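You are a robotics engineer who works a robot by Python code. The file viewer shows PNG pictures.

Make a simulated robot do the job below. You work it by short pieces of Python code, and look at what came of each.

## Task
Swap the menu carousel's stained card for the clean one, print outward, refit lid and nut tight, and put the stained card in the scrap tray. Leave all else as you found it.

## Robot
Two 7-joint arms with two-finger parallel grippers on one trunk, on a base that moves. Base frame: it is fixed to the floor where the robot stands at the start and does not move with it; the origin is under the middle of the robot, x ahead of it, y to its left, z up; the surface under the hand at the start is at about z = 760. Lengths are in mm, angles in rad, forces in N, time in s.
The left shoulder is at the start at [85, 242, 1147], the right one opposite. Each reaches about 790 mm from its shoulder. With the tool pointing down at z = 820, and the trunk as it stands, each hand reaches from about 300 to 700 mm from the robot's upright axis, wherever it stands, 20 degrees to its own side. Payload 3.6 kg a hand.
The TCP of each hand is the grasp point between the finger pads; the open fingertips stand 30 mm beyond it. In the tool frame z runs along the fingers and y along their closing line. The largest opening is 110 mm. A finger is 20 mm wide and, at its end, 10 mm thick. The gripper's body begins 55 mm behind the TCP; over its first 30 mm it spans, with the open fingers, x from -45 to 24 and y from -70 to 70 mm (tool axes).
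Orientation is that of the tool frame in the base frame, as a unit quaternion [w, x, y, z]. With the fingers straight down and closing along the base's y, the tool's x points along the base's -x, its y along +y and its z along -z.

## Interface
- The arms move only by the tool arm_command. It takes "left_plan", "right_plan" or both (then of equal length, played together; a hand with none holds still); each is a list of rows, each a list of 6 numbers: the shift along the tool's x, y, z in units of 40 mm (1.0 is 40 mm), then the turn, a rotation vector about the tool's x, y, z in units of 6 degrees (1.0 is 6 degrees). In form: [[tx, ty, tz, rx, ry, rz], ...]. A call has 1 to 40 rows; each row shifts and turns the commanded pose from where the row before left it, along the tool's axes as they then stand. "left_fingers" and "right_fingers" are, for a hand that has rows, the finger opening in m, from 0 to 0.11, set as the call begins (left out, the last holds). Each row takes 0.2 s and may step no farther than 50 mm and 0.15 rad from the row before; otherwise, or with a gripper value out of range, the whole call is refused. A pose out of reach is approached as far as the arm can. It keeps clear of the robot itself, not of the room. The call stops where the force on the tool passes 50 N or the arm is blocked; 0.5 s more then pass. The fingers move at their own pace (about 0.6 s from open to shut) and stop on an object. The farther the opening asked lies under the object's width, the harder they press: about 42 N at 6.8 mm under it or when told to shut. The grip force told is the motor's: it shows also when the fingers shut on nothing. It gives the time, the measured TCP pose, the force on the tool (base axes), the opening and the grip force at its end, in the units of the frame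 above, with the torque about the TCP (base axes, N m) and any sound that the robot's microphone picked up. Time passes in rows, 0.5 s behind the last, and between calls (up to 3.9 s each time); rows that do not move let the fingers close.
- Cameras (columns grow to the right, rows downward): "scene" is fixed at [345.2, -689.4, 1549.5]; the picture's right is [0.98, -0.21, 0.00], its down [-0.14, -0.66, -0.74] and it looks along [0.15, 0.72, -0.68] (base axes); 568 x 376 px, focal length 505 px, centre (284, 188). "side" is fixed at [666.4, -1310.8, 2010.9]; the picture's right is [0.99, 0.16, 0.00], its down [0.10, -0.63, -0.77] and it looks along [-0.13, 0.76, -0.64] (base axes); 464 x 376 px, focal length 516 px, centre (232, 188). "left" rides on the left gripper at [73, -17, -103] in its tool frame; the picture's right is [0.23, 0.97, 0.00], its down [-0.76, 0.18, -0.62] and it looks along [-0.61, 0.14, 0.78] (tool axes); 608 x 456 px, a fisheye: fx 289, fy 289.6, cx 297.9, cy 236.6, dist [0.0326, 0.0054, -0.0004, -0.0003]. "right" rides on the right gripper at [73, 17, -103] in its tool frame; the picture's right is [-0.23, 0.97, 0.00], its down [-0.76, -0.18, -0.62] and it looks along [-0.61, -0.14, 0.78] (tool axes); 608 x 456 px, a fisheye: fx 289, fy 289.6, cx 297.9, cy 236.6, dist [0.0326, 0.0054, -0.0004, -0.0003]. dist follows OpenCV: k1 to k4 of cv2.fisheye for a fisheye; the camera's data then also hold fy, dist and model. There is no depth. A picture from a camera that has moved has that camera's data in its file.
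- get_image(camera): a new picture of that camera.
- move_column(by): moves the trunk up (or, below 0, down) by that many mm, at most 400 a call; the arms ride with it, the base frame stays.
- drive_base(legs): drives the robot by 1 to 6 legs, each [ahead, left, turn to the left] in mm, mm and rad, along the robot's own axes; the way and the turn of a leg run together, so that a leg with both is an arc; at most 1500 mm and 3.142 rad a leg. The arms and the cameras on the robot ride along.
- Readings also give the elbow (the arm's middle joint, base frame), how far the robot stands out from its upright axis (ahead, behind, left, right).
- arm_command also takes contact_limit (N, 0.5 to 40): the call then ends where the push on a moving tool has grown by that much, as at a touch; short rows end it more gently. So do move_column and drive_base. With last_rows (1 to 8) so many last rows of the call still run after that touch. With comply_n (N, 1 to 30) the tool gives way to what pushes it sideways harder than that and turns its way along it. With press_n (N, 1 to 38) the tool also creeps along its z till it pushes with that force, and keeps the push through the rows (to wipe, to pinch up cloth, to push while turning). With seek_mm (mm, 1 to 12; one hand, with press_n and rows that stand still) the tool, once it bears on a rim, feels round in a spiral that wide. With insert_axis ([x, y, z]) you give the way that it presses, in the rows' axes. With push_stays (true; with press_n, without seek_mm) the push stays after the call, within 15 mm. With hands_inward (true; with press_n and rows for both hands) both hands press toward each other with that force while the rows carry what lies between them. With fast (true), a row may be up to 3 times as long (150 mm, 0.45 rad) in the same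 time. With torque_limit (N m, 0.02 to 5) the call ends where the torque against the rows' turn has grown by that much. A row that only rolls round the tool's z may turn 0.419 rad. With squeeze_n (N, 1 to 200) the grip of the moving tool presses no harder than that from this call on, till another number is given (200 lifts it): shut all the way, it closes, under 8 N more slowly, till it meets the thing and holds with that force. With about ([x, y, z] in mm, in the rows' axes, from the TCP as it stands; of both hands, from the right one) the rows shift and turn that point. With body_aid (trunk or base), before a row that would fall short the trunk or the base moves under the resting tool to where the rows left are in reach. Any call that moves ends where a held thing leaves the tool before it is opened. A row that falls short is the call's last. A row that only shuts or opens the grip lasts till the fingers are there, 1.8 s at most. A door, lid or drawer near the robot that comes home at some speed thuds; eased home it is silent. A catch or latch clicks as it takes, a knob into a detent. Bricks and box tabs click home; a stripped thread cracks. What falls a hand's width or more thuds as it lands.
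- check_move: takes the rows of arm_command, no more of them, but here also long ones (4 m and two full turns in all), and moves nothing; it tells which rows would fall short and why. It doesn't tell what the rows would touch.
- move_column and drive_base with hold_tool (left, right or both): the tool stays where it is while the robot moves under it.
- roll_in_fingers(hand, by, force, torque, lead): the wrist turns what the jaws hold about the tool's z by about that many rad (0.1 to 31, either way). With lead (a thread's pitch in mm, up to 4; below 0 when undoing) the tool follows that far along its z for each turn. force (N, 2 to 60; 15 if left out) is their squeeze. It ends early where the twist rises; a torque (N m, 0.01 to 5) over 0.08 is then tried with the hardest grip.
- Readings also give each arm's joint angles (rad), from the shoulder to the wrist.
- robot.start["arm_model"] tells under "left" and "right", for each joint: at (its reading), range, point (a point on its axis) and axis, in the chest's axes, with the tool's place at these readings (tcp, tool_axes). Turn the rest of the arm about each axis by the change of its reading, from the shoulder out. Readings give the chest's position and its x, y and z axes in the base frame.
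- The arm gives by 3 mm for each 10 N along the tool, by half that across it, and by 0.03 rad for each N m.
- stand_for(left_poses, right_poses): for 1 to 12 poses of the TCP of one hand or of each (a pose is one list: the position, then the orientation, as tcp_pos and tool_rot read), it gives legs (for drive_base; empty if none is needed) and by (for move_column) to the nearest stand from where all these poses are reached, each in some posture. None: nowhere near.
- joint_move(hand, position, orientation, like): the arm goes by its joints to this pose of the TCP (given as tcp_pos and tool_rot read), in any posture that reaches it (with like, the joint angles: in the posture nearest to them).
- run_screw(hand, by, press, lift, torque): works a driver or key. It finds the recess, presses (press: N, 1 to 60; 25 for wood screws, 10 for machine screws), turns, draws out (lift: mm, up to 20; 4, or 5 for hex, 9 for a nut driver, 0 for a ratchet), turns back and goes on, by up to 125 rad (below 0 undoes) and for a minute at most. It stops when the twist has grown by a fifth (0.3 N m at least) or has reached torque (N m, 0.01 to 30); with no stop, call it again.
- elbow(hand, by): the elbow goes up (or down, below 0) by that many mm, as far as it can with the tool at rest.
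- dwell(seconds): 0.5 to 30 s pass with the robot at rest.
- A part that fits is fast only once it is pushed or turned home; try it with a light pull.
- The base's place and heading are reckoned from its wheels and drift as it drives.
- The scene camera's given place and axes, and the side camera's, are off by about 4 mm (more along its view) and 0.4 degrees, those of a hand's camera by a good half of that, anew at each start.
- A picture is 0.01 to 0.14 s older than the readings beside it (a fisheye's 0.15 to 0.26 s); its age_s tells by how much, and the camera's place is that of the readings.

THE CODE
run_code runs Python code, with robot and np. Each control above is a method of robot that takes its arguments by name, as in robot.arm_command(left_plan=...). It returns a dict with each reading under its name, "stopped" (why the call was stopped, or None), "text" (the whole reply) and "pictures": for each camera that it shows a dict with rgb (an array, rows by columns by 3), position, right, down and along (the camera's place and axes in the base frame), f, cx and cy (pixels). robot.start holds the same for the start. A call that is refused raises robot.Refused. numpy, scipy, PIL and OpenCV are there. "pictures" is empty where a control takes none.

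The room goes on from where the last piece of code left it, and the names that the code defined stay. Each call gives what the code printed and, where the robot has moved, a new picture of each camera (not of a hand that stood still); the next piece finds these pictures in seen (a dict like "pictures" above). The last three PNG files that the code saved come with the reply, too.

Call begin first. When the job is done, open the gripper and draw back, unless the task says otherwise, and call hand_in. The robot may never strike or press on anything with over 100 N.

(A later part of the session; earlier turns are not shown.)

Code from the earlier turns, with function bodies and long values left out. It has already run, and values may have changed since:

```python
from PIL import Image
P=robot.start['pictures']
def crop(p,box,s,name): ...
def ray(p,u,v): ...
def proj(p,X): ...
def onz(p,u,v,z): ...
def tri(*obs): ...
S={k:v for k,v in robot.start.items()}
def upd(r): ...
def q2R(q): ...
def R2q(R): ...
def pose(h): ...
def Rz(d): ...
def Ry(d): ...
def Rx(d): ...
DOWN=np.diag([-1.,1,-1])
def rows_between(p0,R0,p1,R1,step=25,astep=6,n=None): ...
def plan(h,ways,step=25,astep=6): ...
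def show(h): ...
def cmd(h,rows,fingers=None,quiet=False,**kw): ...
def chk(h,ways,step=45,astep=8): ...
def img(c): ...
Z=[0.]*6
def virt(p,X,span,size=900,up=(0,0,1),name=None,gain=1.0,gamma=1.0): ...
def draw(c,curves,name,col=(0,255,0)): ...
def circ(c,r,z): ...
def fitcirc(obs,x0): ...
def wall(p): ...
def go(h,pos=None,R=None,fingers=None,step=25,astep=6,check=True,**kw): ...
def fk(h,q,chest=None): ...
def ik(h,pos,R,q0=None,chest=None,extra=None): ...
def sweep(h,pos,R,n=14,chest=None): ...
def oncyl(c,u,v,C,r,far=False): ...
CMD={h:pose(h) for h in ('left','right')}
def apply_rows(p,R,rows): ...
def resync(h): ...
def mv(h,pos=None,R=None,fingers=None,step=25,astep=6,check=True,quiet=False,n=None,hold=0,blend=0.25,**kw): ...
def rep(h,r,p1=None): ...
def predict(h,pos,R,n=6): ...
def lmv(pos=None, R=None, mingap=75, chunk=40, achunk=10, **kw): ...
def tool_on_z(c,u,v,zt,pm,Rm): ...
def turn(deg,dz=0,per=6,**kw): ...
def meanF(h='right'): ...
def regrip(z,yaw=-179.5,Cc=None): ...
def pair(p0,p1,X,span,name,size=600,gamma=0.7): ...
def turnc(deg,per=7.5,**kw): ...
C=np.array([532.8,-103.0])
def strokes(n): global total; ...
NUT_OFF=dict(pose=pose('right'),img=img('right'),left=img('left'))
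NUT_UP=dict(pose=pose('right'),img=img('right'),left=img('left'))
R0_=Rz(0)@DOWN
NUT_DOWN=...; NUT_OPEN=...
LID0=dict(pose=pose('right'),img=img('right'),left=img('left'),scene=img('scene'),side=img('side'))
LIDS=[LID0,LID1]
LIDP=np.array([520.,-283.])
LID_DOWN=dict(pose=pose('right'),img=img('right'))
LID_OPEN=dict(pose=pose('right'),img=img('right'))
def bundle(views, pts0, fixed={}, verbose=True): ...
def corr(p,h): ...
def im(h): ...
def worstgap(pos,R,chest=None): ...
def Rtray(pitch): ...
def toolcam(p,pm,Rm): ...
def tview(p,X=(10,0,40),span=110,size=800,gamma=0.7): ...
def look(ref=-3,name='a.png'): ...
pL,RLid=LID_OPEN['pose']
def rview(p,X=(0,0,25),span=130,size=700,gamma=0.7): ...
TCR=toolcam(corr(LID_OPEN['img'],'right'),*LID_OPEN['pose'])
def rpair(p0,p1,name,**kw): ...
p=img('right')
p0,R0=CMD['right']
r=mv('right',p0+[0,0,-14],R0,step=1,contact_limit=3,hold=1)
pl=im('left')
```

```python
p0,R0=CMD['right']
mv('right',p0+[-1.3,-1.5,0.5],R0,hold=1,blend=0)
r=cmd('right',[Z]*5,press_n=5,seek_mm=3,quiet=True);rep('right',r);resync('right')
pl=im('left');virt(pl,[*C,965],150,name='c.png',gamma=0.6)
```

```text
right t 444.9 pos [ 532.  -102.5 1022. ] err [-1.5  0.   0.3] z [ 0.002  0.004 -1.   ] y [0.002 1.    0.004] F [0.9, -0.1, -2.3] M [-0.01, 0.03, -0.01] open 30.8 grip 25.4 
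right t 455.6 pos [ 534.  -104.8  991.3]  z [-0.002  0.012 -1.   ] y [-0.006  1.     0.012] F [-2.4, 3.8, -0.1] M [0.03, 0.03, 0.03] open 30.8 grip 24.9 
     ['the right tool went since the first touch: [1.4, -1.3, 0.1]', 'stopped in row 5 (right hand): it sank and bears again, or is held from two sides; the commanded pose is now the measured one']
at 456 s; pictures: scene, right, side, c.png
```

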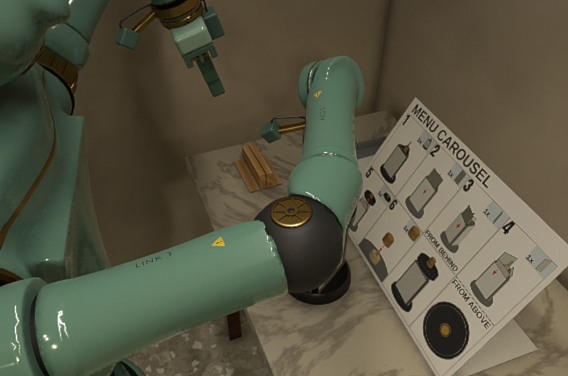

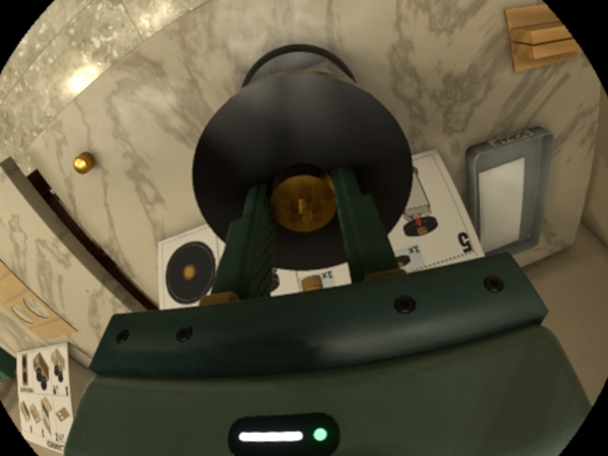

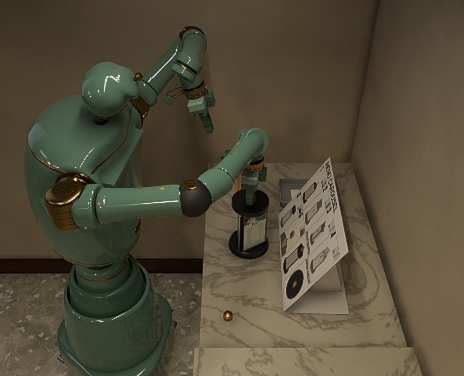

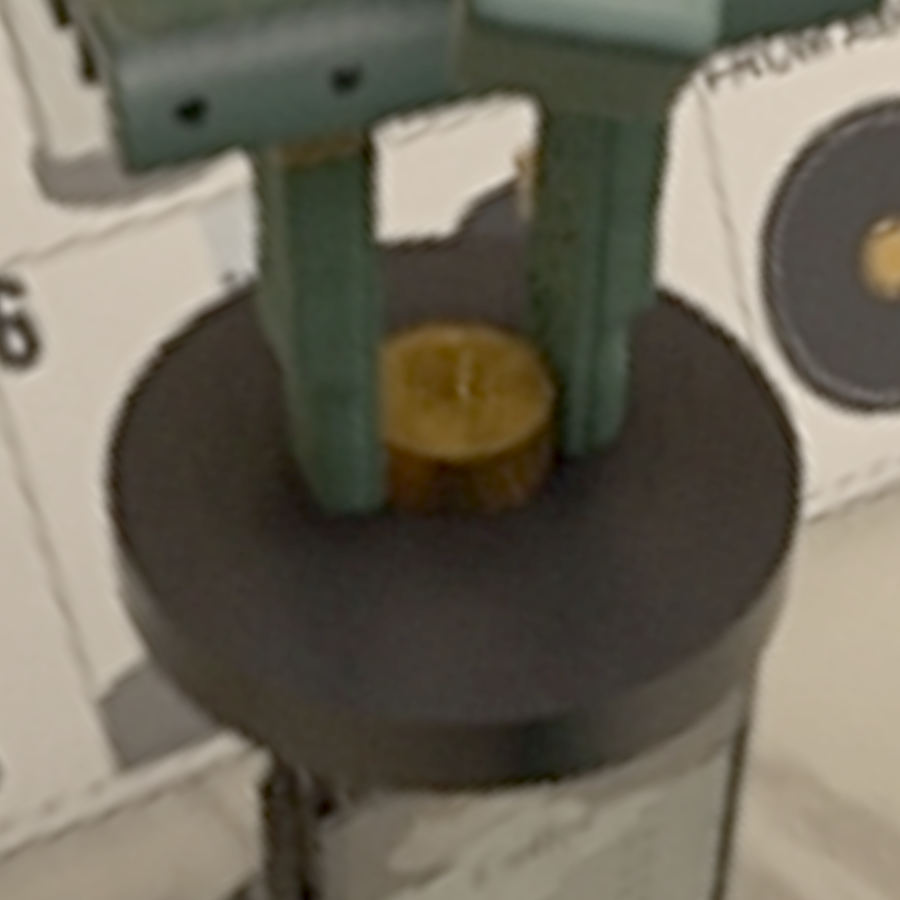

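```python
r=cmd('right',[Z]*6,comply_n=1,quiet=True);rep('right',r)
cmd('right',[Z]*4,fingers=46,quiet=True);resync('right')
p0,R0=CMD['right']
mv('right',[*C,1060],R0_,step=8,hold=1)
p=img('right');pl=im('left')
pair(corr(NUT_UP['left'],'left'),pl,[*C,965],140,'a.png',size=700)
pair(P['scene'],img('scene'),[*C,880],300,'b.png',size=600)
```

```text
right t 457.0 pos [ 534.  -104.8  991.3]  z [-0.002  0.012 -1.   ] y [-0.006  1.     0.012] F [-1.5, 3.4, 0.6] M [0.02, 0.04, -0.03] open 30.8 grip 24.9 
right t 460.8 pos [ 534.6 -104.7 1059. ] err [ 1.8 -1.7 -1. ] z [-0.    -0.006 -1.   ] y [ 0.004  1.    -0.006] F [0.5, 0.2, 0.3] M [0.0, 0.02, 0.03] open 45.7 grip 0.0
at 461 s; pictures: scene, right, side, a.png, b.png
```

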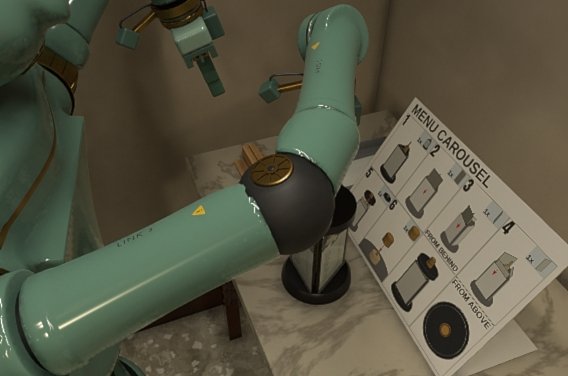

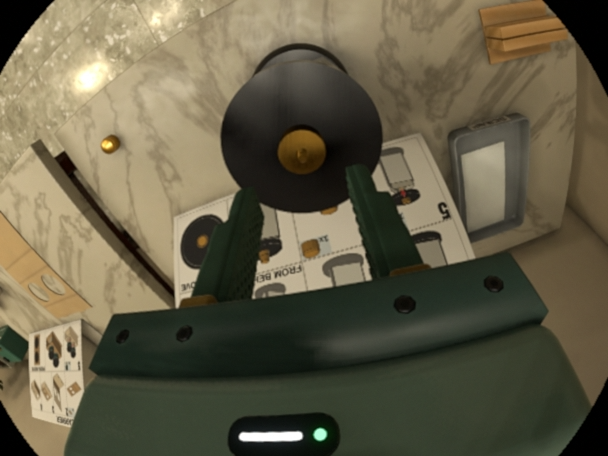

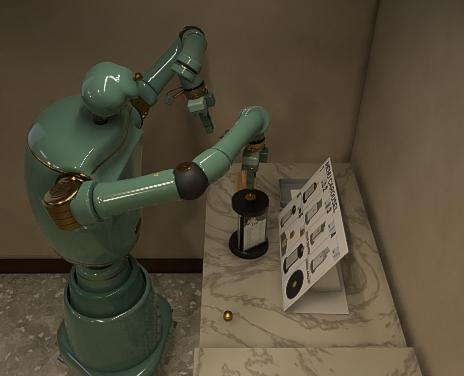

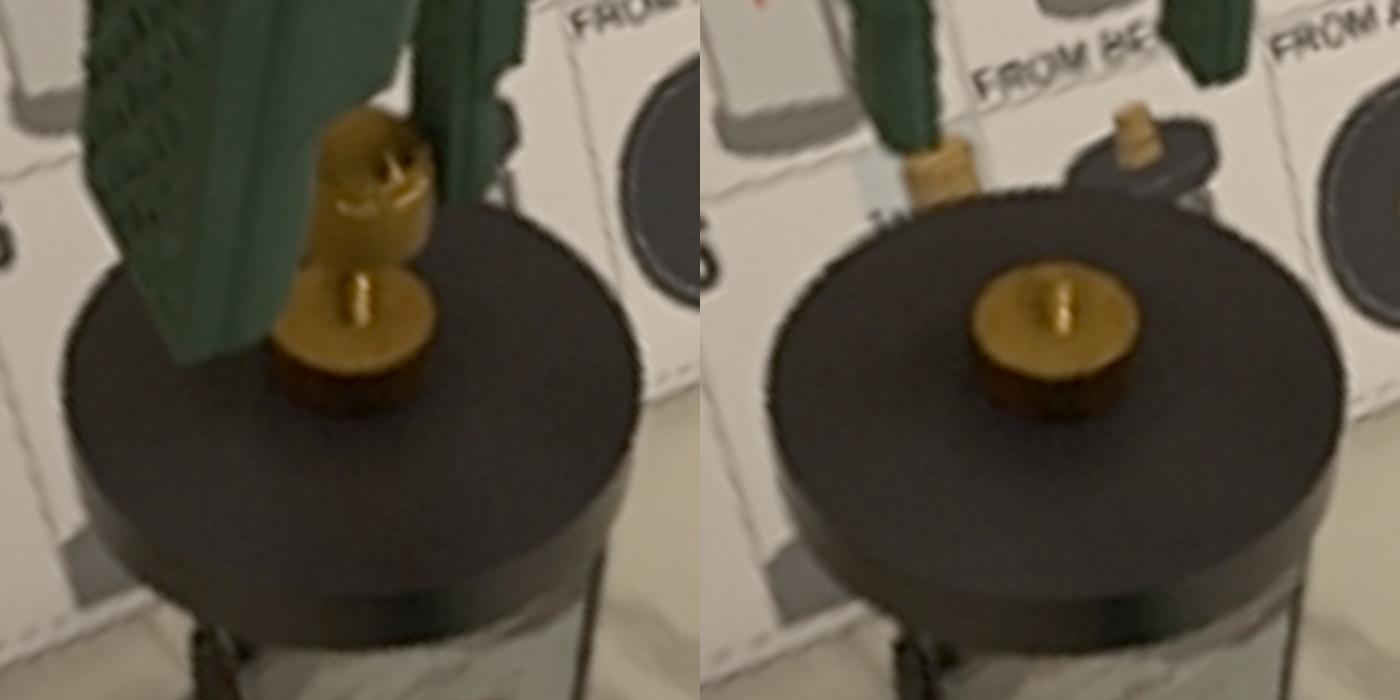

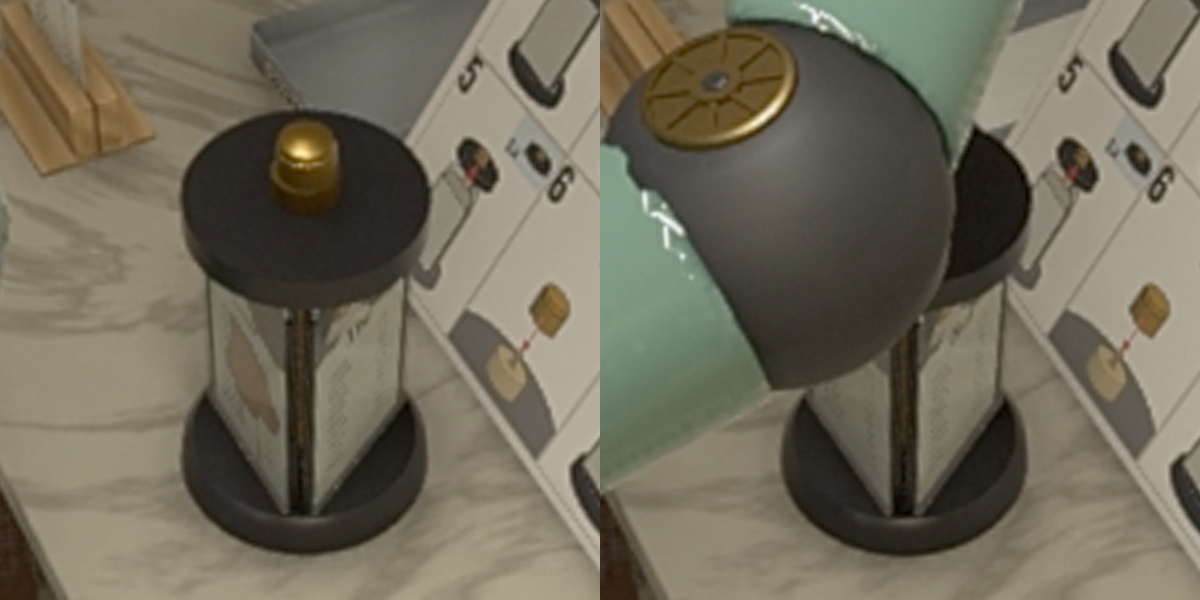

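```python
ROD_L=pl;ROD_R=p;ROD_POSE=pose('right')
mv('right',[515,-405,1040],R0_,fingers=44)
mv('right',[515,-405,840],R0_,step=20)
mv('right',[515,-405,815],R0_,step=8)
mv('right',[514.8,-405.2,798],R0_,step=3,contact_limit=3,hold=1)
print(NUT_OPEN['pose'][0],NUT_DOWN['pose'][0])
p=img('right');rpair(NUT_OPEN['img'],p,'a.png',span=90)
```

```text
right t 463.9 pos [ 514.8 -404.2 1040.2] err [-0.2  0.8  0.2] z [ 0.004 -0.004 -1.   ] y [ 0.002  1.    -0.004] F [-0.5, 0.3, -0.3] M [-0.01, -0.01, 0.02] open 44.4 grip 0.0 
right t 466.5 pos [ 511.6 -402.8  838.9] err [-3.4  2.2 -1.1] z [ 0.004 -0.004 -1.   ] y [ 0.002  1.    -0.004] F [-0.5, 0.4, -0.7] M [0.01, 0.0, -0.02] open 44.4 grip 0.0 
right t 467.9 pos [ 515.1 -403.9  816.1] err [0.1 1.1 1.1] z [ 0.002  0.004 -1.   ] y [0.004 1.    0.004] F [-0.4, 0.1, 0.0] M [0.0, 0.01, -0.02] open 44.4 grip 0.0 
right t 469.5 pos [ 514.9 -406.8  799.2] err [ 0.1 -1.6  1.2] z [ 0.002  0.006 -1.   ] y [0.004 1.    0.006] F [-0.6, 0.4, -0.1] M [0.0, 0.0, -0.03] open 44.4 grip 0.0 
[ 513.2 -404.   796.4] [ 514.7 -405.2  796.9]
at 469 s; pictures: scene, right, side, a.png
```

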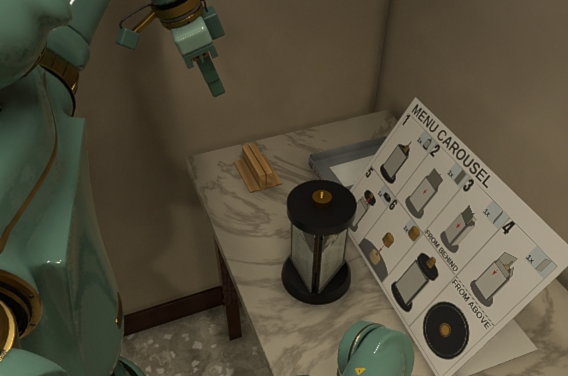

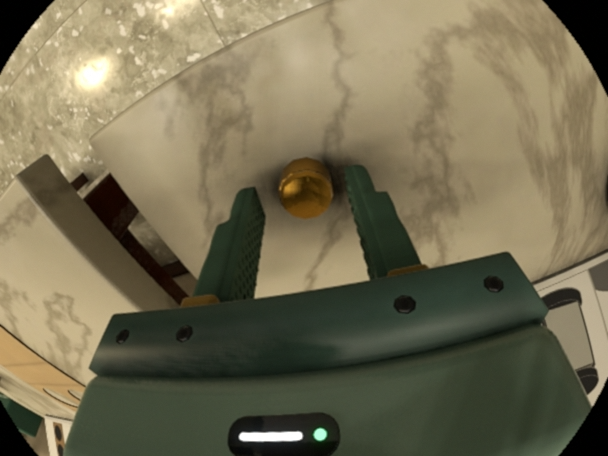

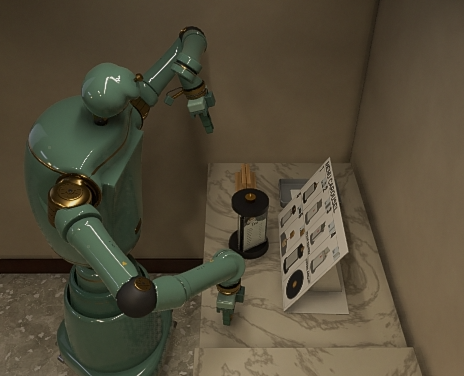

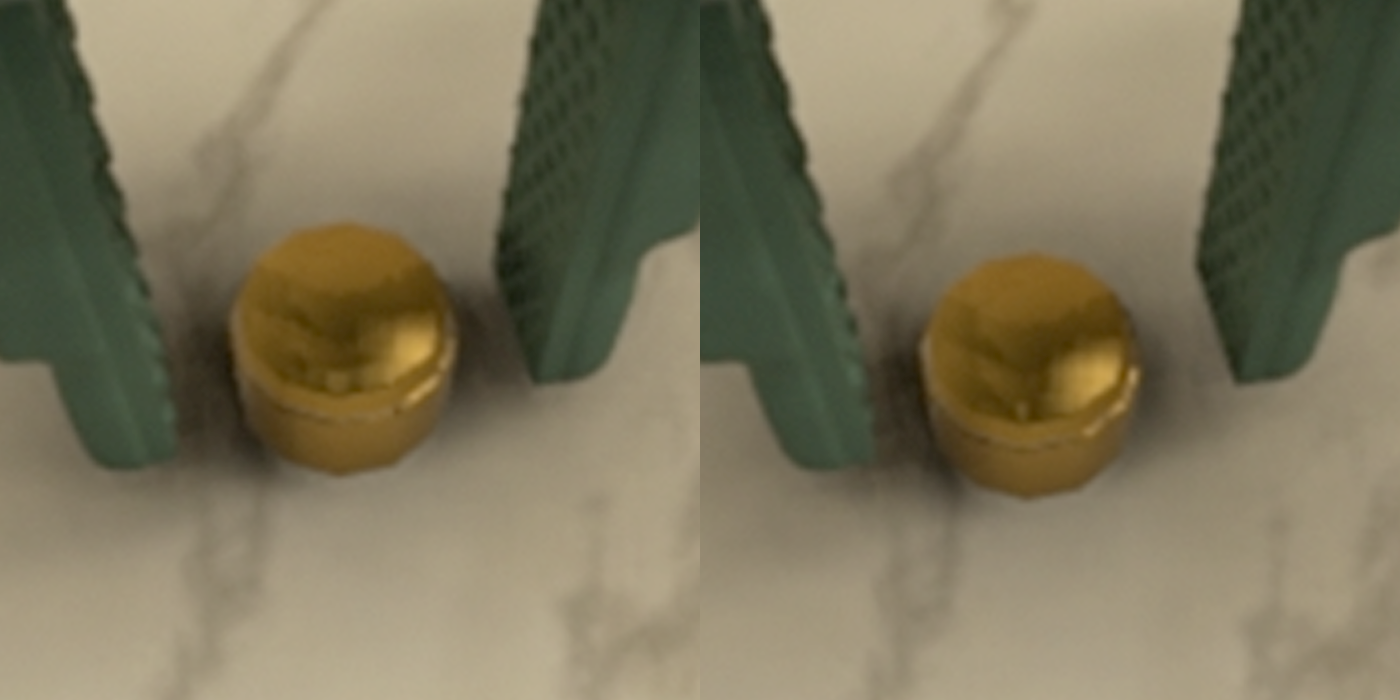

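```python
p0,R0=CMD['right']
mv('right',p0+[-1.6,2.0,-1.8],R0,hold=2,blend=0,contact_limit=3)
p=img('right');rpair(NUT_OPEN['img'],p,'a.png',span=90)
r=cmd('right',[Z]*7,fingers=0,squeeze_n=30,quiet=True);rep('right',r)
p0,R0=CMD['right']
mv('right',p0+[0,0,25],R0,step=4)
p=img('right');rpair(NUT_OFF['img'],p,'b.png',span=90)
```

```text
right t 470.2 pos [ 511.8 -405.4  797.4] err [-1.4 -1.8  0.9] z [ 0.002  0.006 -1.   ] y [0.004 1.    0.006] F [0.4, 0.3, 0.5] M [-0.03, 0.0, -0.01] open 44.4 grip 0.1 
right t 472.4 pos [ 511.6 -404.9  797.6]  z [ 0.002  0.004 -1.   ] y [0.004 1.    0.004] F [0.9, -0.1, 1.6] M [-0.04, 0.0, 0.0] open 26.6 grip 25.7 
right t 474.2 pos [ 513.4 -404.6  825. ] err [ 0.2 -1.   3.5] z [ 0.     0.006 -1.   ] y [0.004 1.    0.006] F [0.1, -0.2, -0.8] M [-0.02, 0.0, -0.02] open 26.6 grip 25.2
at 474 s; pictures: scene, right, side, a.png, b.png
```

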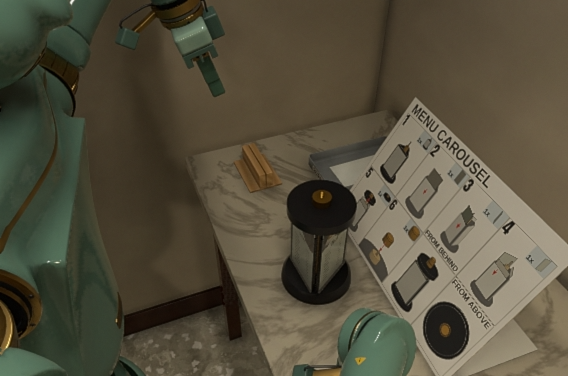

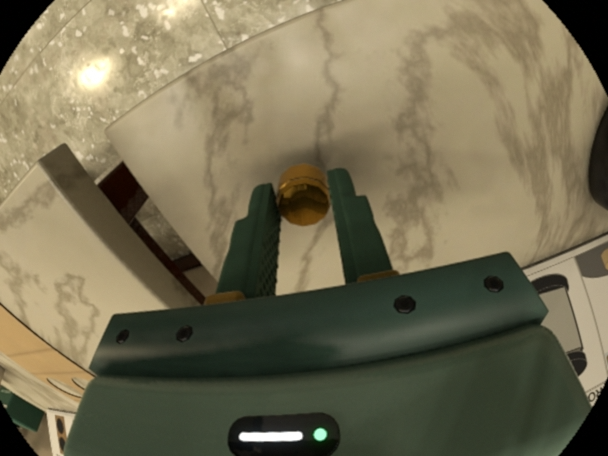

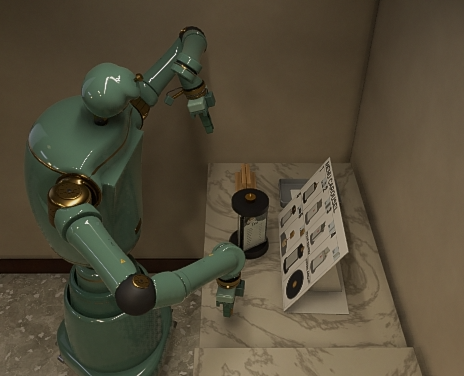

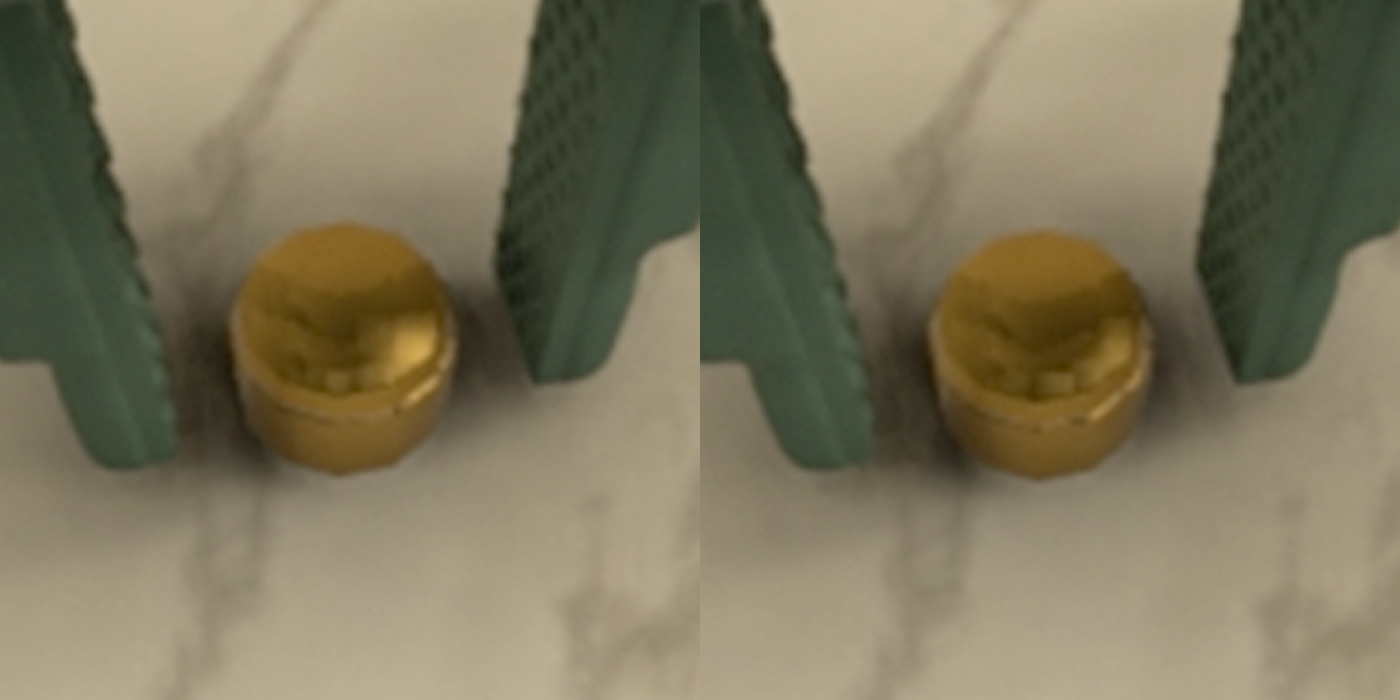

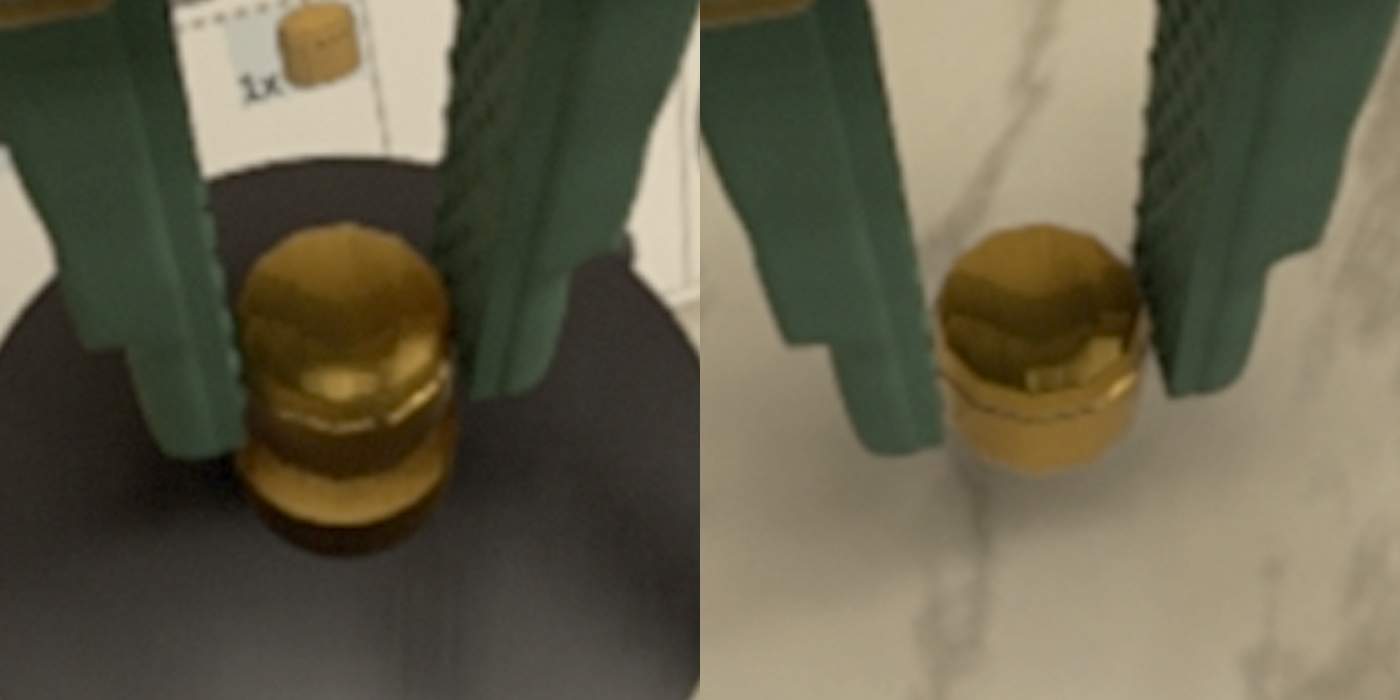

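```python
mv('right',[515,-405,1050],R0_,step=20)
mv('right',[533,-103.2,1050],R0_,step=18)
mv('right',[533,-103.2,1034],R0_,step=3,hold=1,contact_limit=3)
p=img('right');rpair(NUT_UP['img'],p,'a.png',X=(0,0,45),span=90)
mv('right',[533,-103.2,1025],R0_,step=1.5,hold=2,contact_limit=2.5)
p=img('right');pl=im('left')
rpair(NUT_OFF['img'],p,'b.png',X=(0,0,45),span=90)
pair(ROD_L,pl,[*C,985],70,'c.png',size=700)
```

```text
right t 477.0 pos [ 513.7 -404.7 1051.4] err [-1.3  0.3  1.4] z [-0.    -0.002 -1.   ] y [ 0.006  1.    -0.002] F [0.4, -0.6, -1.7] M [0.01, 0.0, 0.01] open 26.6 grip 25.5 
right t 480.9 pos [ 532.4 -101.8 1049.3] err [-0.6  1.4 -0.7] z [-0.    -0.002 -1.   ] y [ 0.004  1.    -0.002] F [-0.5, -0.3, -1.4] M [0.02, -0.01, 0.02] open 26.6 grip 25.3 
right t 482.5 pos [ 533.1 -103.8 1034.9] err [ 0.1 -0.6  0.9] z [-0.    -0.002 -1.   ] y [ 0.004  1.    -0.002] F [-0.4, 0.8, -1.3] M [-0.04, 0.01, -0.03] open 26.6 grip 25.4 
right t 484.4 pos [ 534.1 -105.  1026.3] err [ 1.1 -1.8  1.3] z [ 0.    -0.006 -1.   ] y [-0.008  1.    -0.006] F [0.0, -1.0, -1.5] M [0.0, -0.02, -0.02] open 26.6 grip 25.5
at 484 s; pictures: scene, right, side, a.png, b.png, c.png
```

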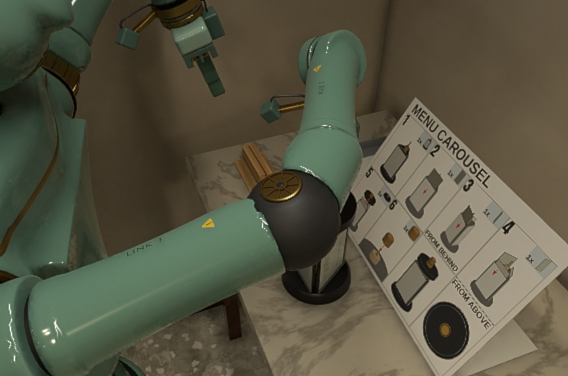

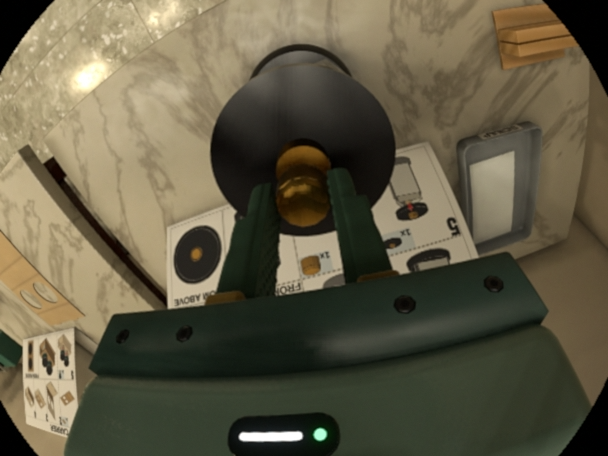

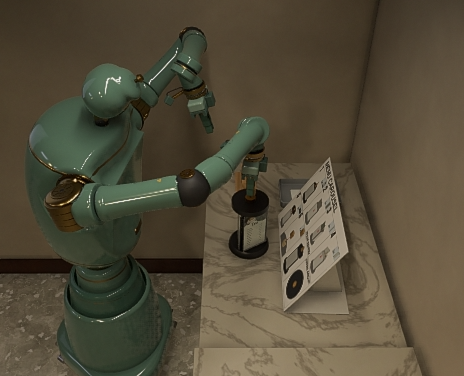

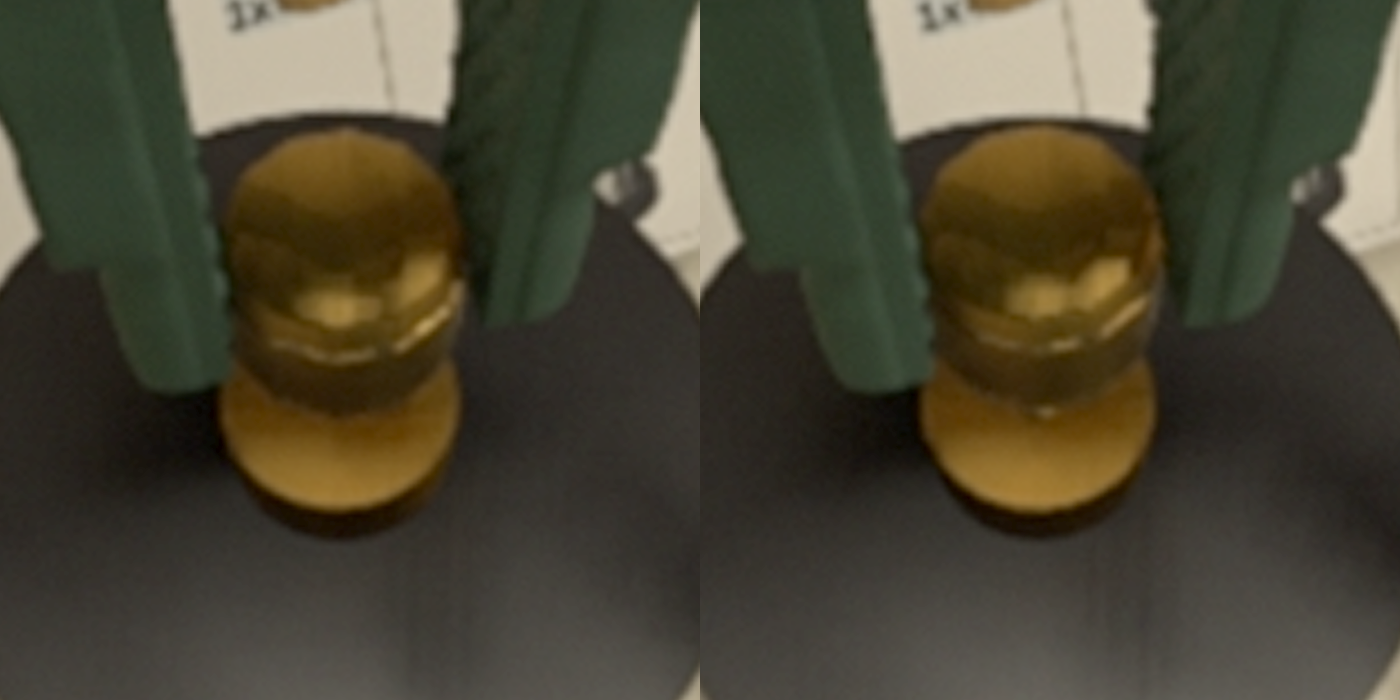

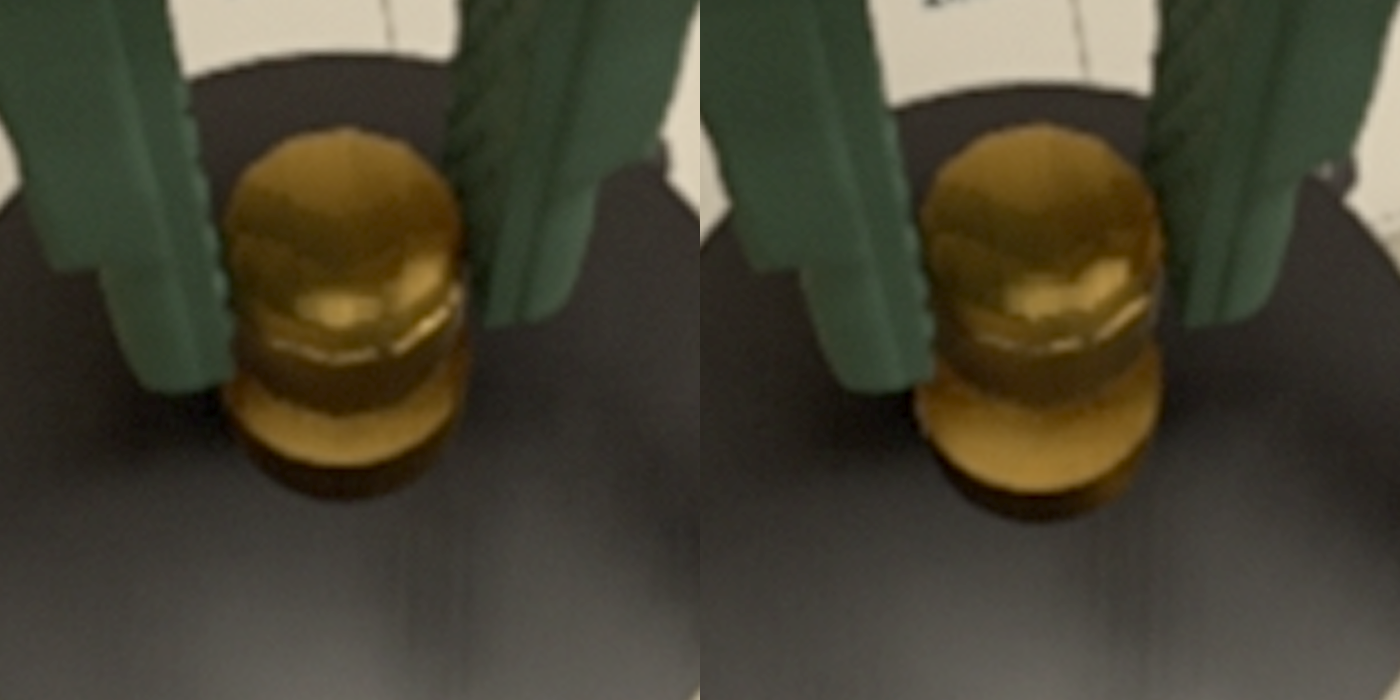

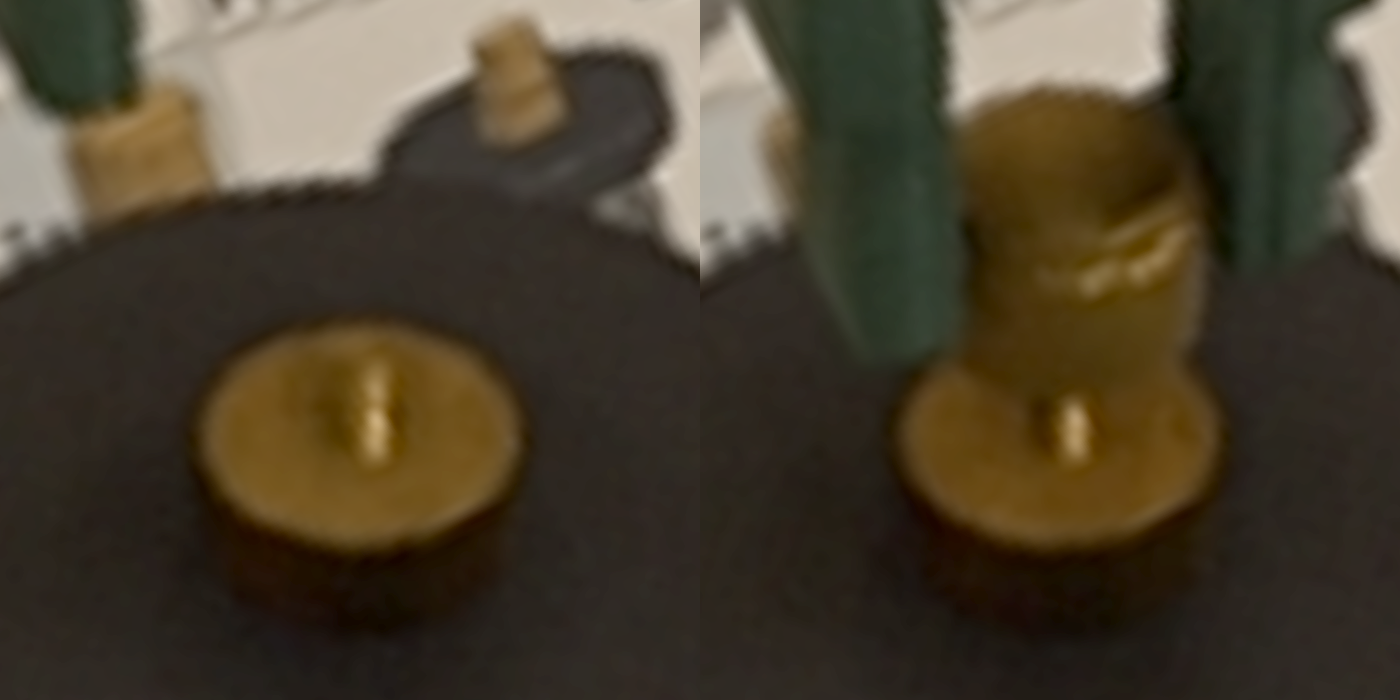

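```python
p0,R0=CMD['right']
mv('right',p0+[0.0,1.0,-2],R0_,hold=2,blend=0)
p0,R0=CMD['right']
r=mv('right',p0+[0,0,-14],R0,step=0.8,contact_limit=2.5,hold=1)
p=img('right');pl=im('left')
rpair(NUT_OFF['img'],p,'b.png',X=(0,0,45),span=90)
pair(ROD_L,pl,[*C,985],70,'c.png',size=700)
```

```text
right t 485.1 pos [ 533.7 -102.8 1023.1] err [ 0.4 -0.1 -0.2] z [ 0.    -0.006 -1.   ] y [-0.008  1.    -0.006] F [0.3, 0.3, -0.9] M [0.0, -0.01, 0.01] open 26.6 grip 24.9 
right t 486.6 pos [ 533.3 -103.5 1021.5] err [ 0.  -0.8 12.2] z [-0.002 -0.006 -1.   ] y [-0.008  1.    -0.006] F [0.2, -0.3, -1.1] M [0.0, 0.05, 0.02] open 26.6 grip 25.4 
     ["stopped in row 5 (right hand): the force on the tool changed by as much as was asked; the commanded pose now lies on the row's line, as far along as the tool got"]
at 487 s; pictures: scene, right, side, b.png, c.png
```

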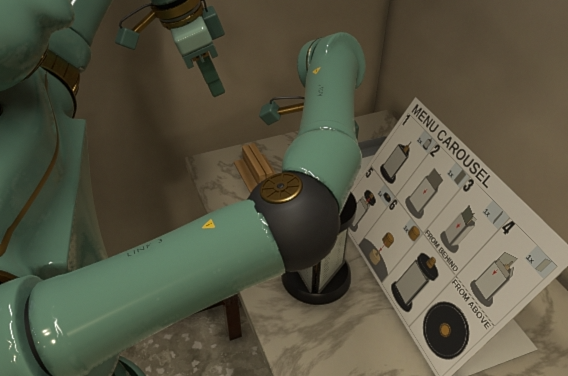

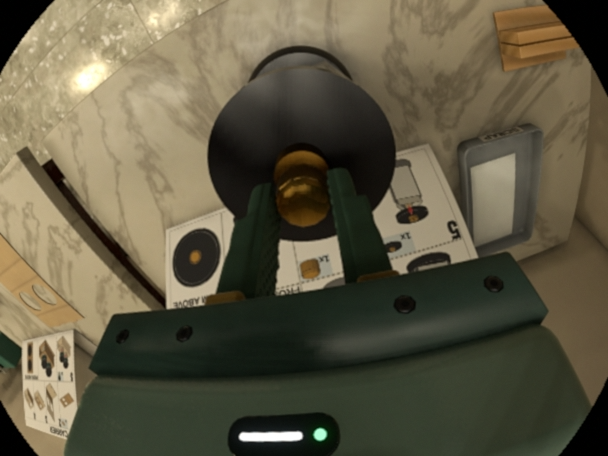

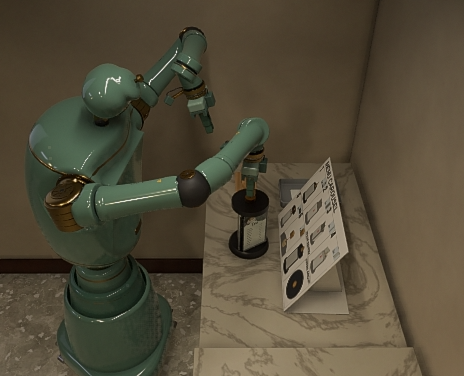

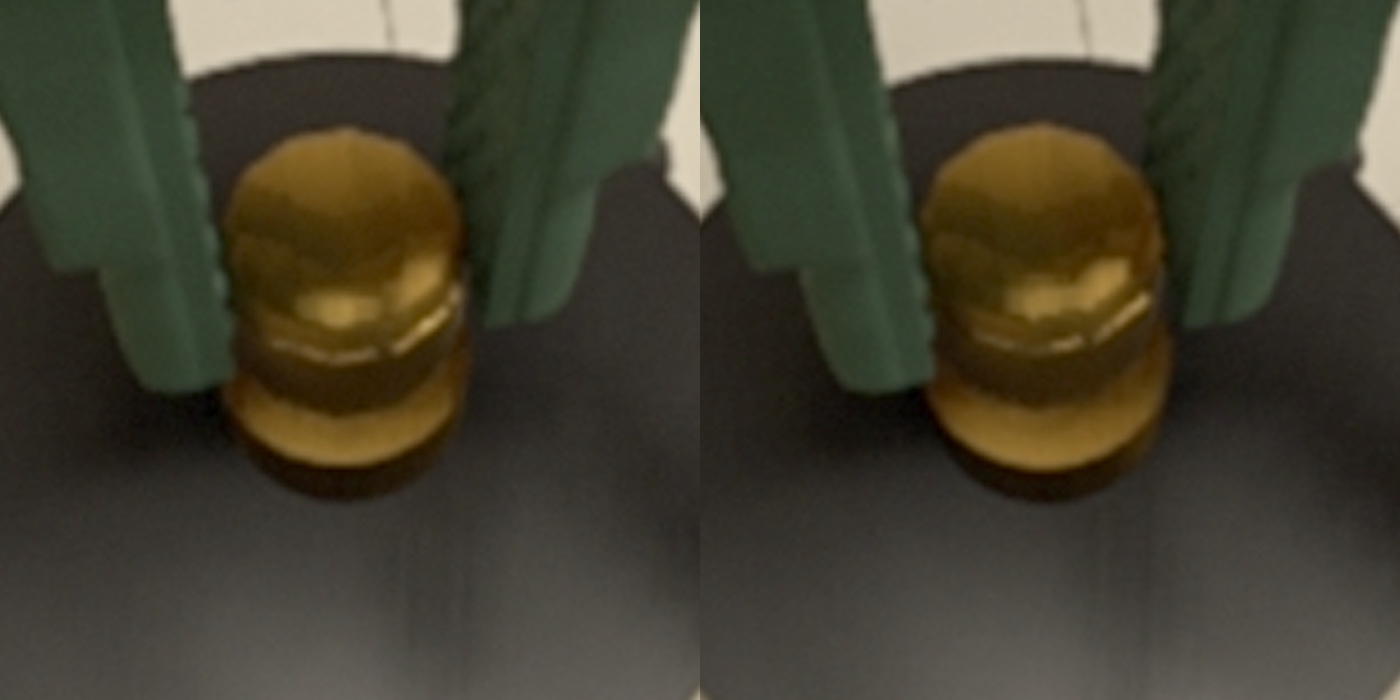

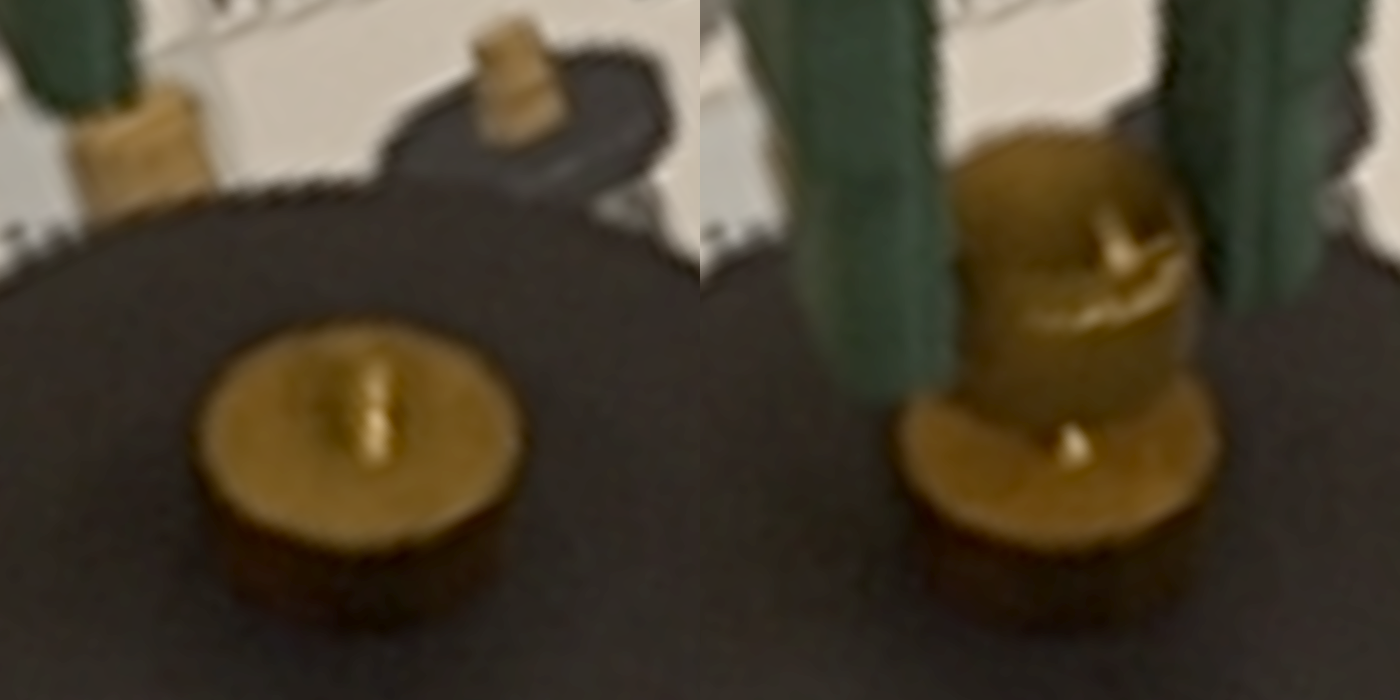

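```python
p0,R0=CMD['right']
mv('right',p0+[0.6,-0.4,0.3],R0,hold=1,blend=0)
r=cmd('right',[Z]*5,press_n=4,seek_mm=2.5,quiet=True);rep('right',r);resync('right')
p=img('right');pl=im('left')
rpair(NUT_OFF['img'],p,'b.png',X=(0,0,45),span=90)
pair(ROD_L,pl,[*C,985],70,'c.png',size=700)
```

```text
right t 487.2 pos [ 534.  -104.4 1023.4] err [ 0.1 -0.5  1.6] z [-0.002 -0.004 -1.   ] y [-0.004  1.    -0.004] F [-0.6, -0.1, -0.3] M [0.02, -0.02, -0.03] open 26.6 grip 25.0 
right t 490.9 pos [ 531.8 -103.6 1013.8]  z [-0.002 -0.002 -1.   ] y [-0.004  1.    -0.002] F [-2.2, -1.0, -2.2] M [0.02, 0.05, 0.03] open 26.6 grip 25.4 
     ['the right tool went since the first touch: [-1.5, 0.9, -8.0]', 'stopped in row 5 (right hand): it sank and bears again, or is held from two sides; the commanded pose is now the measured one']
at 491 s; pictures: scene, right, side, b.png, c.png
```

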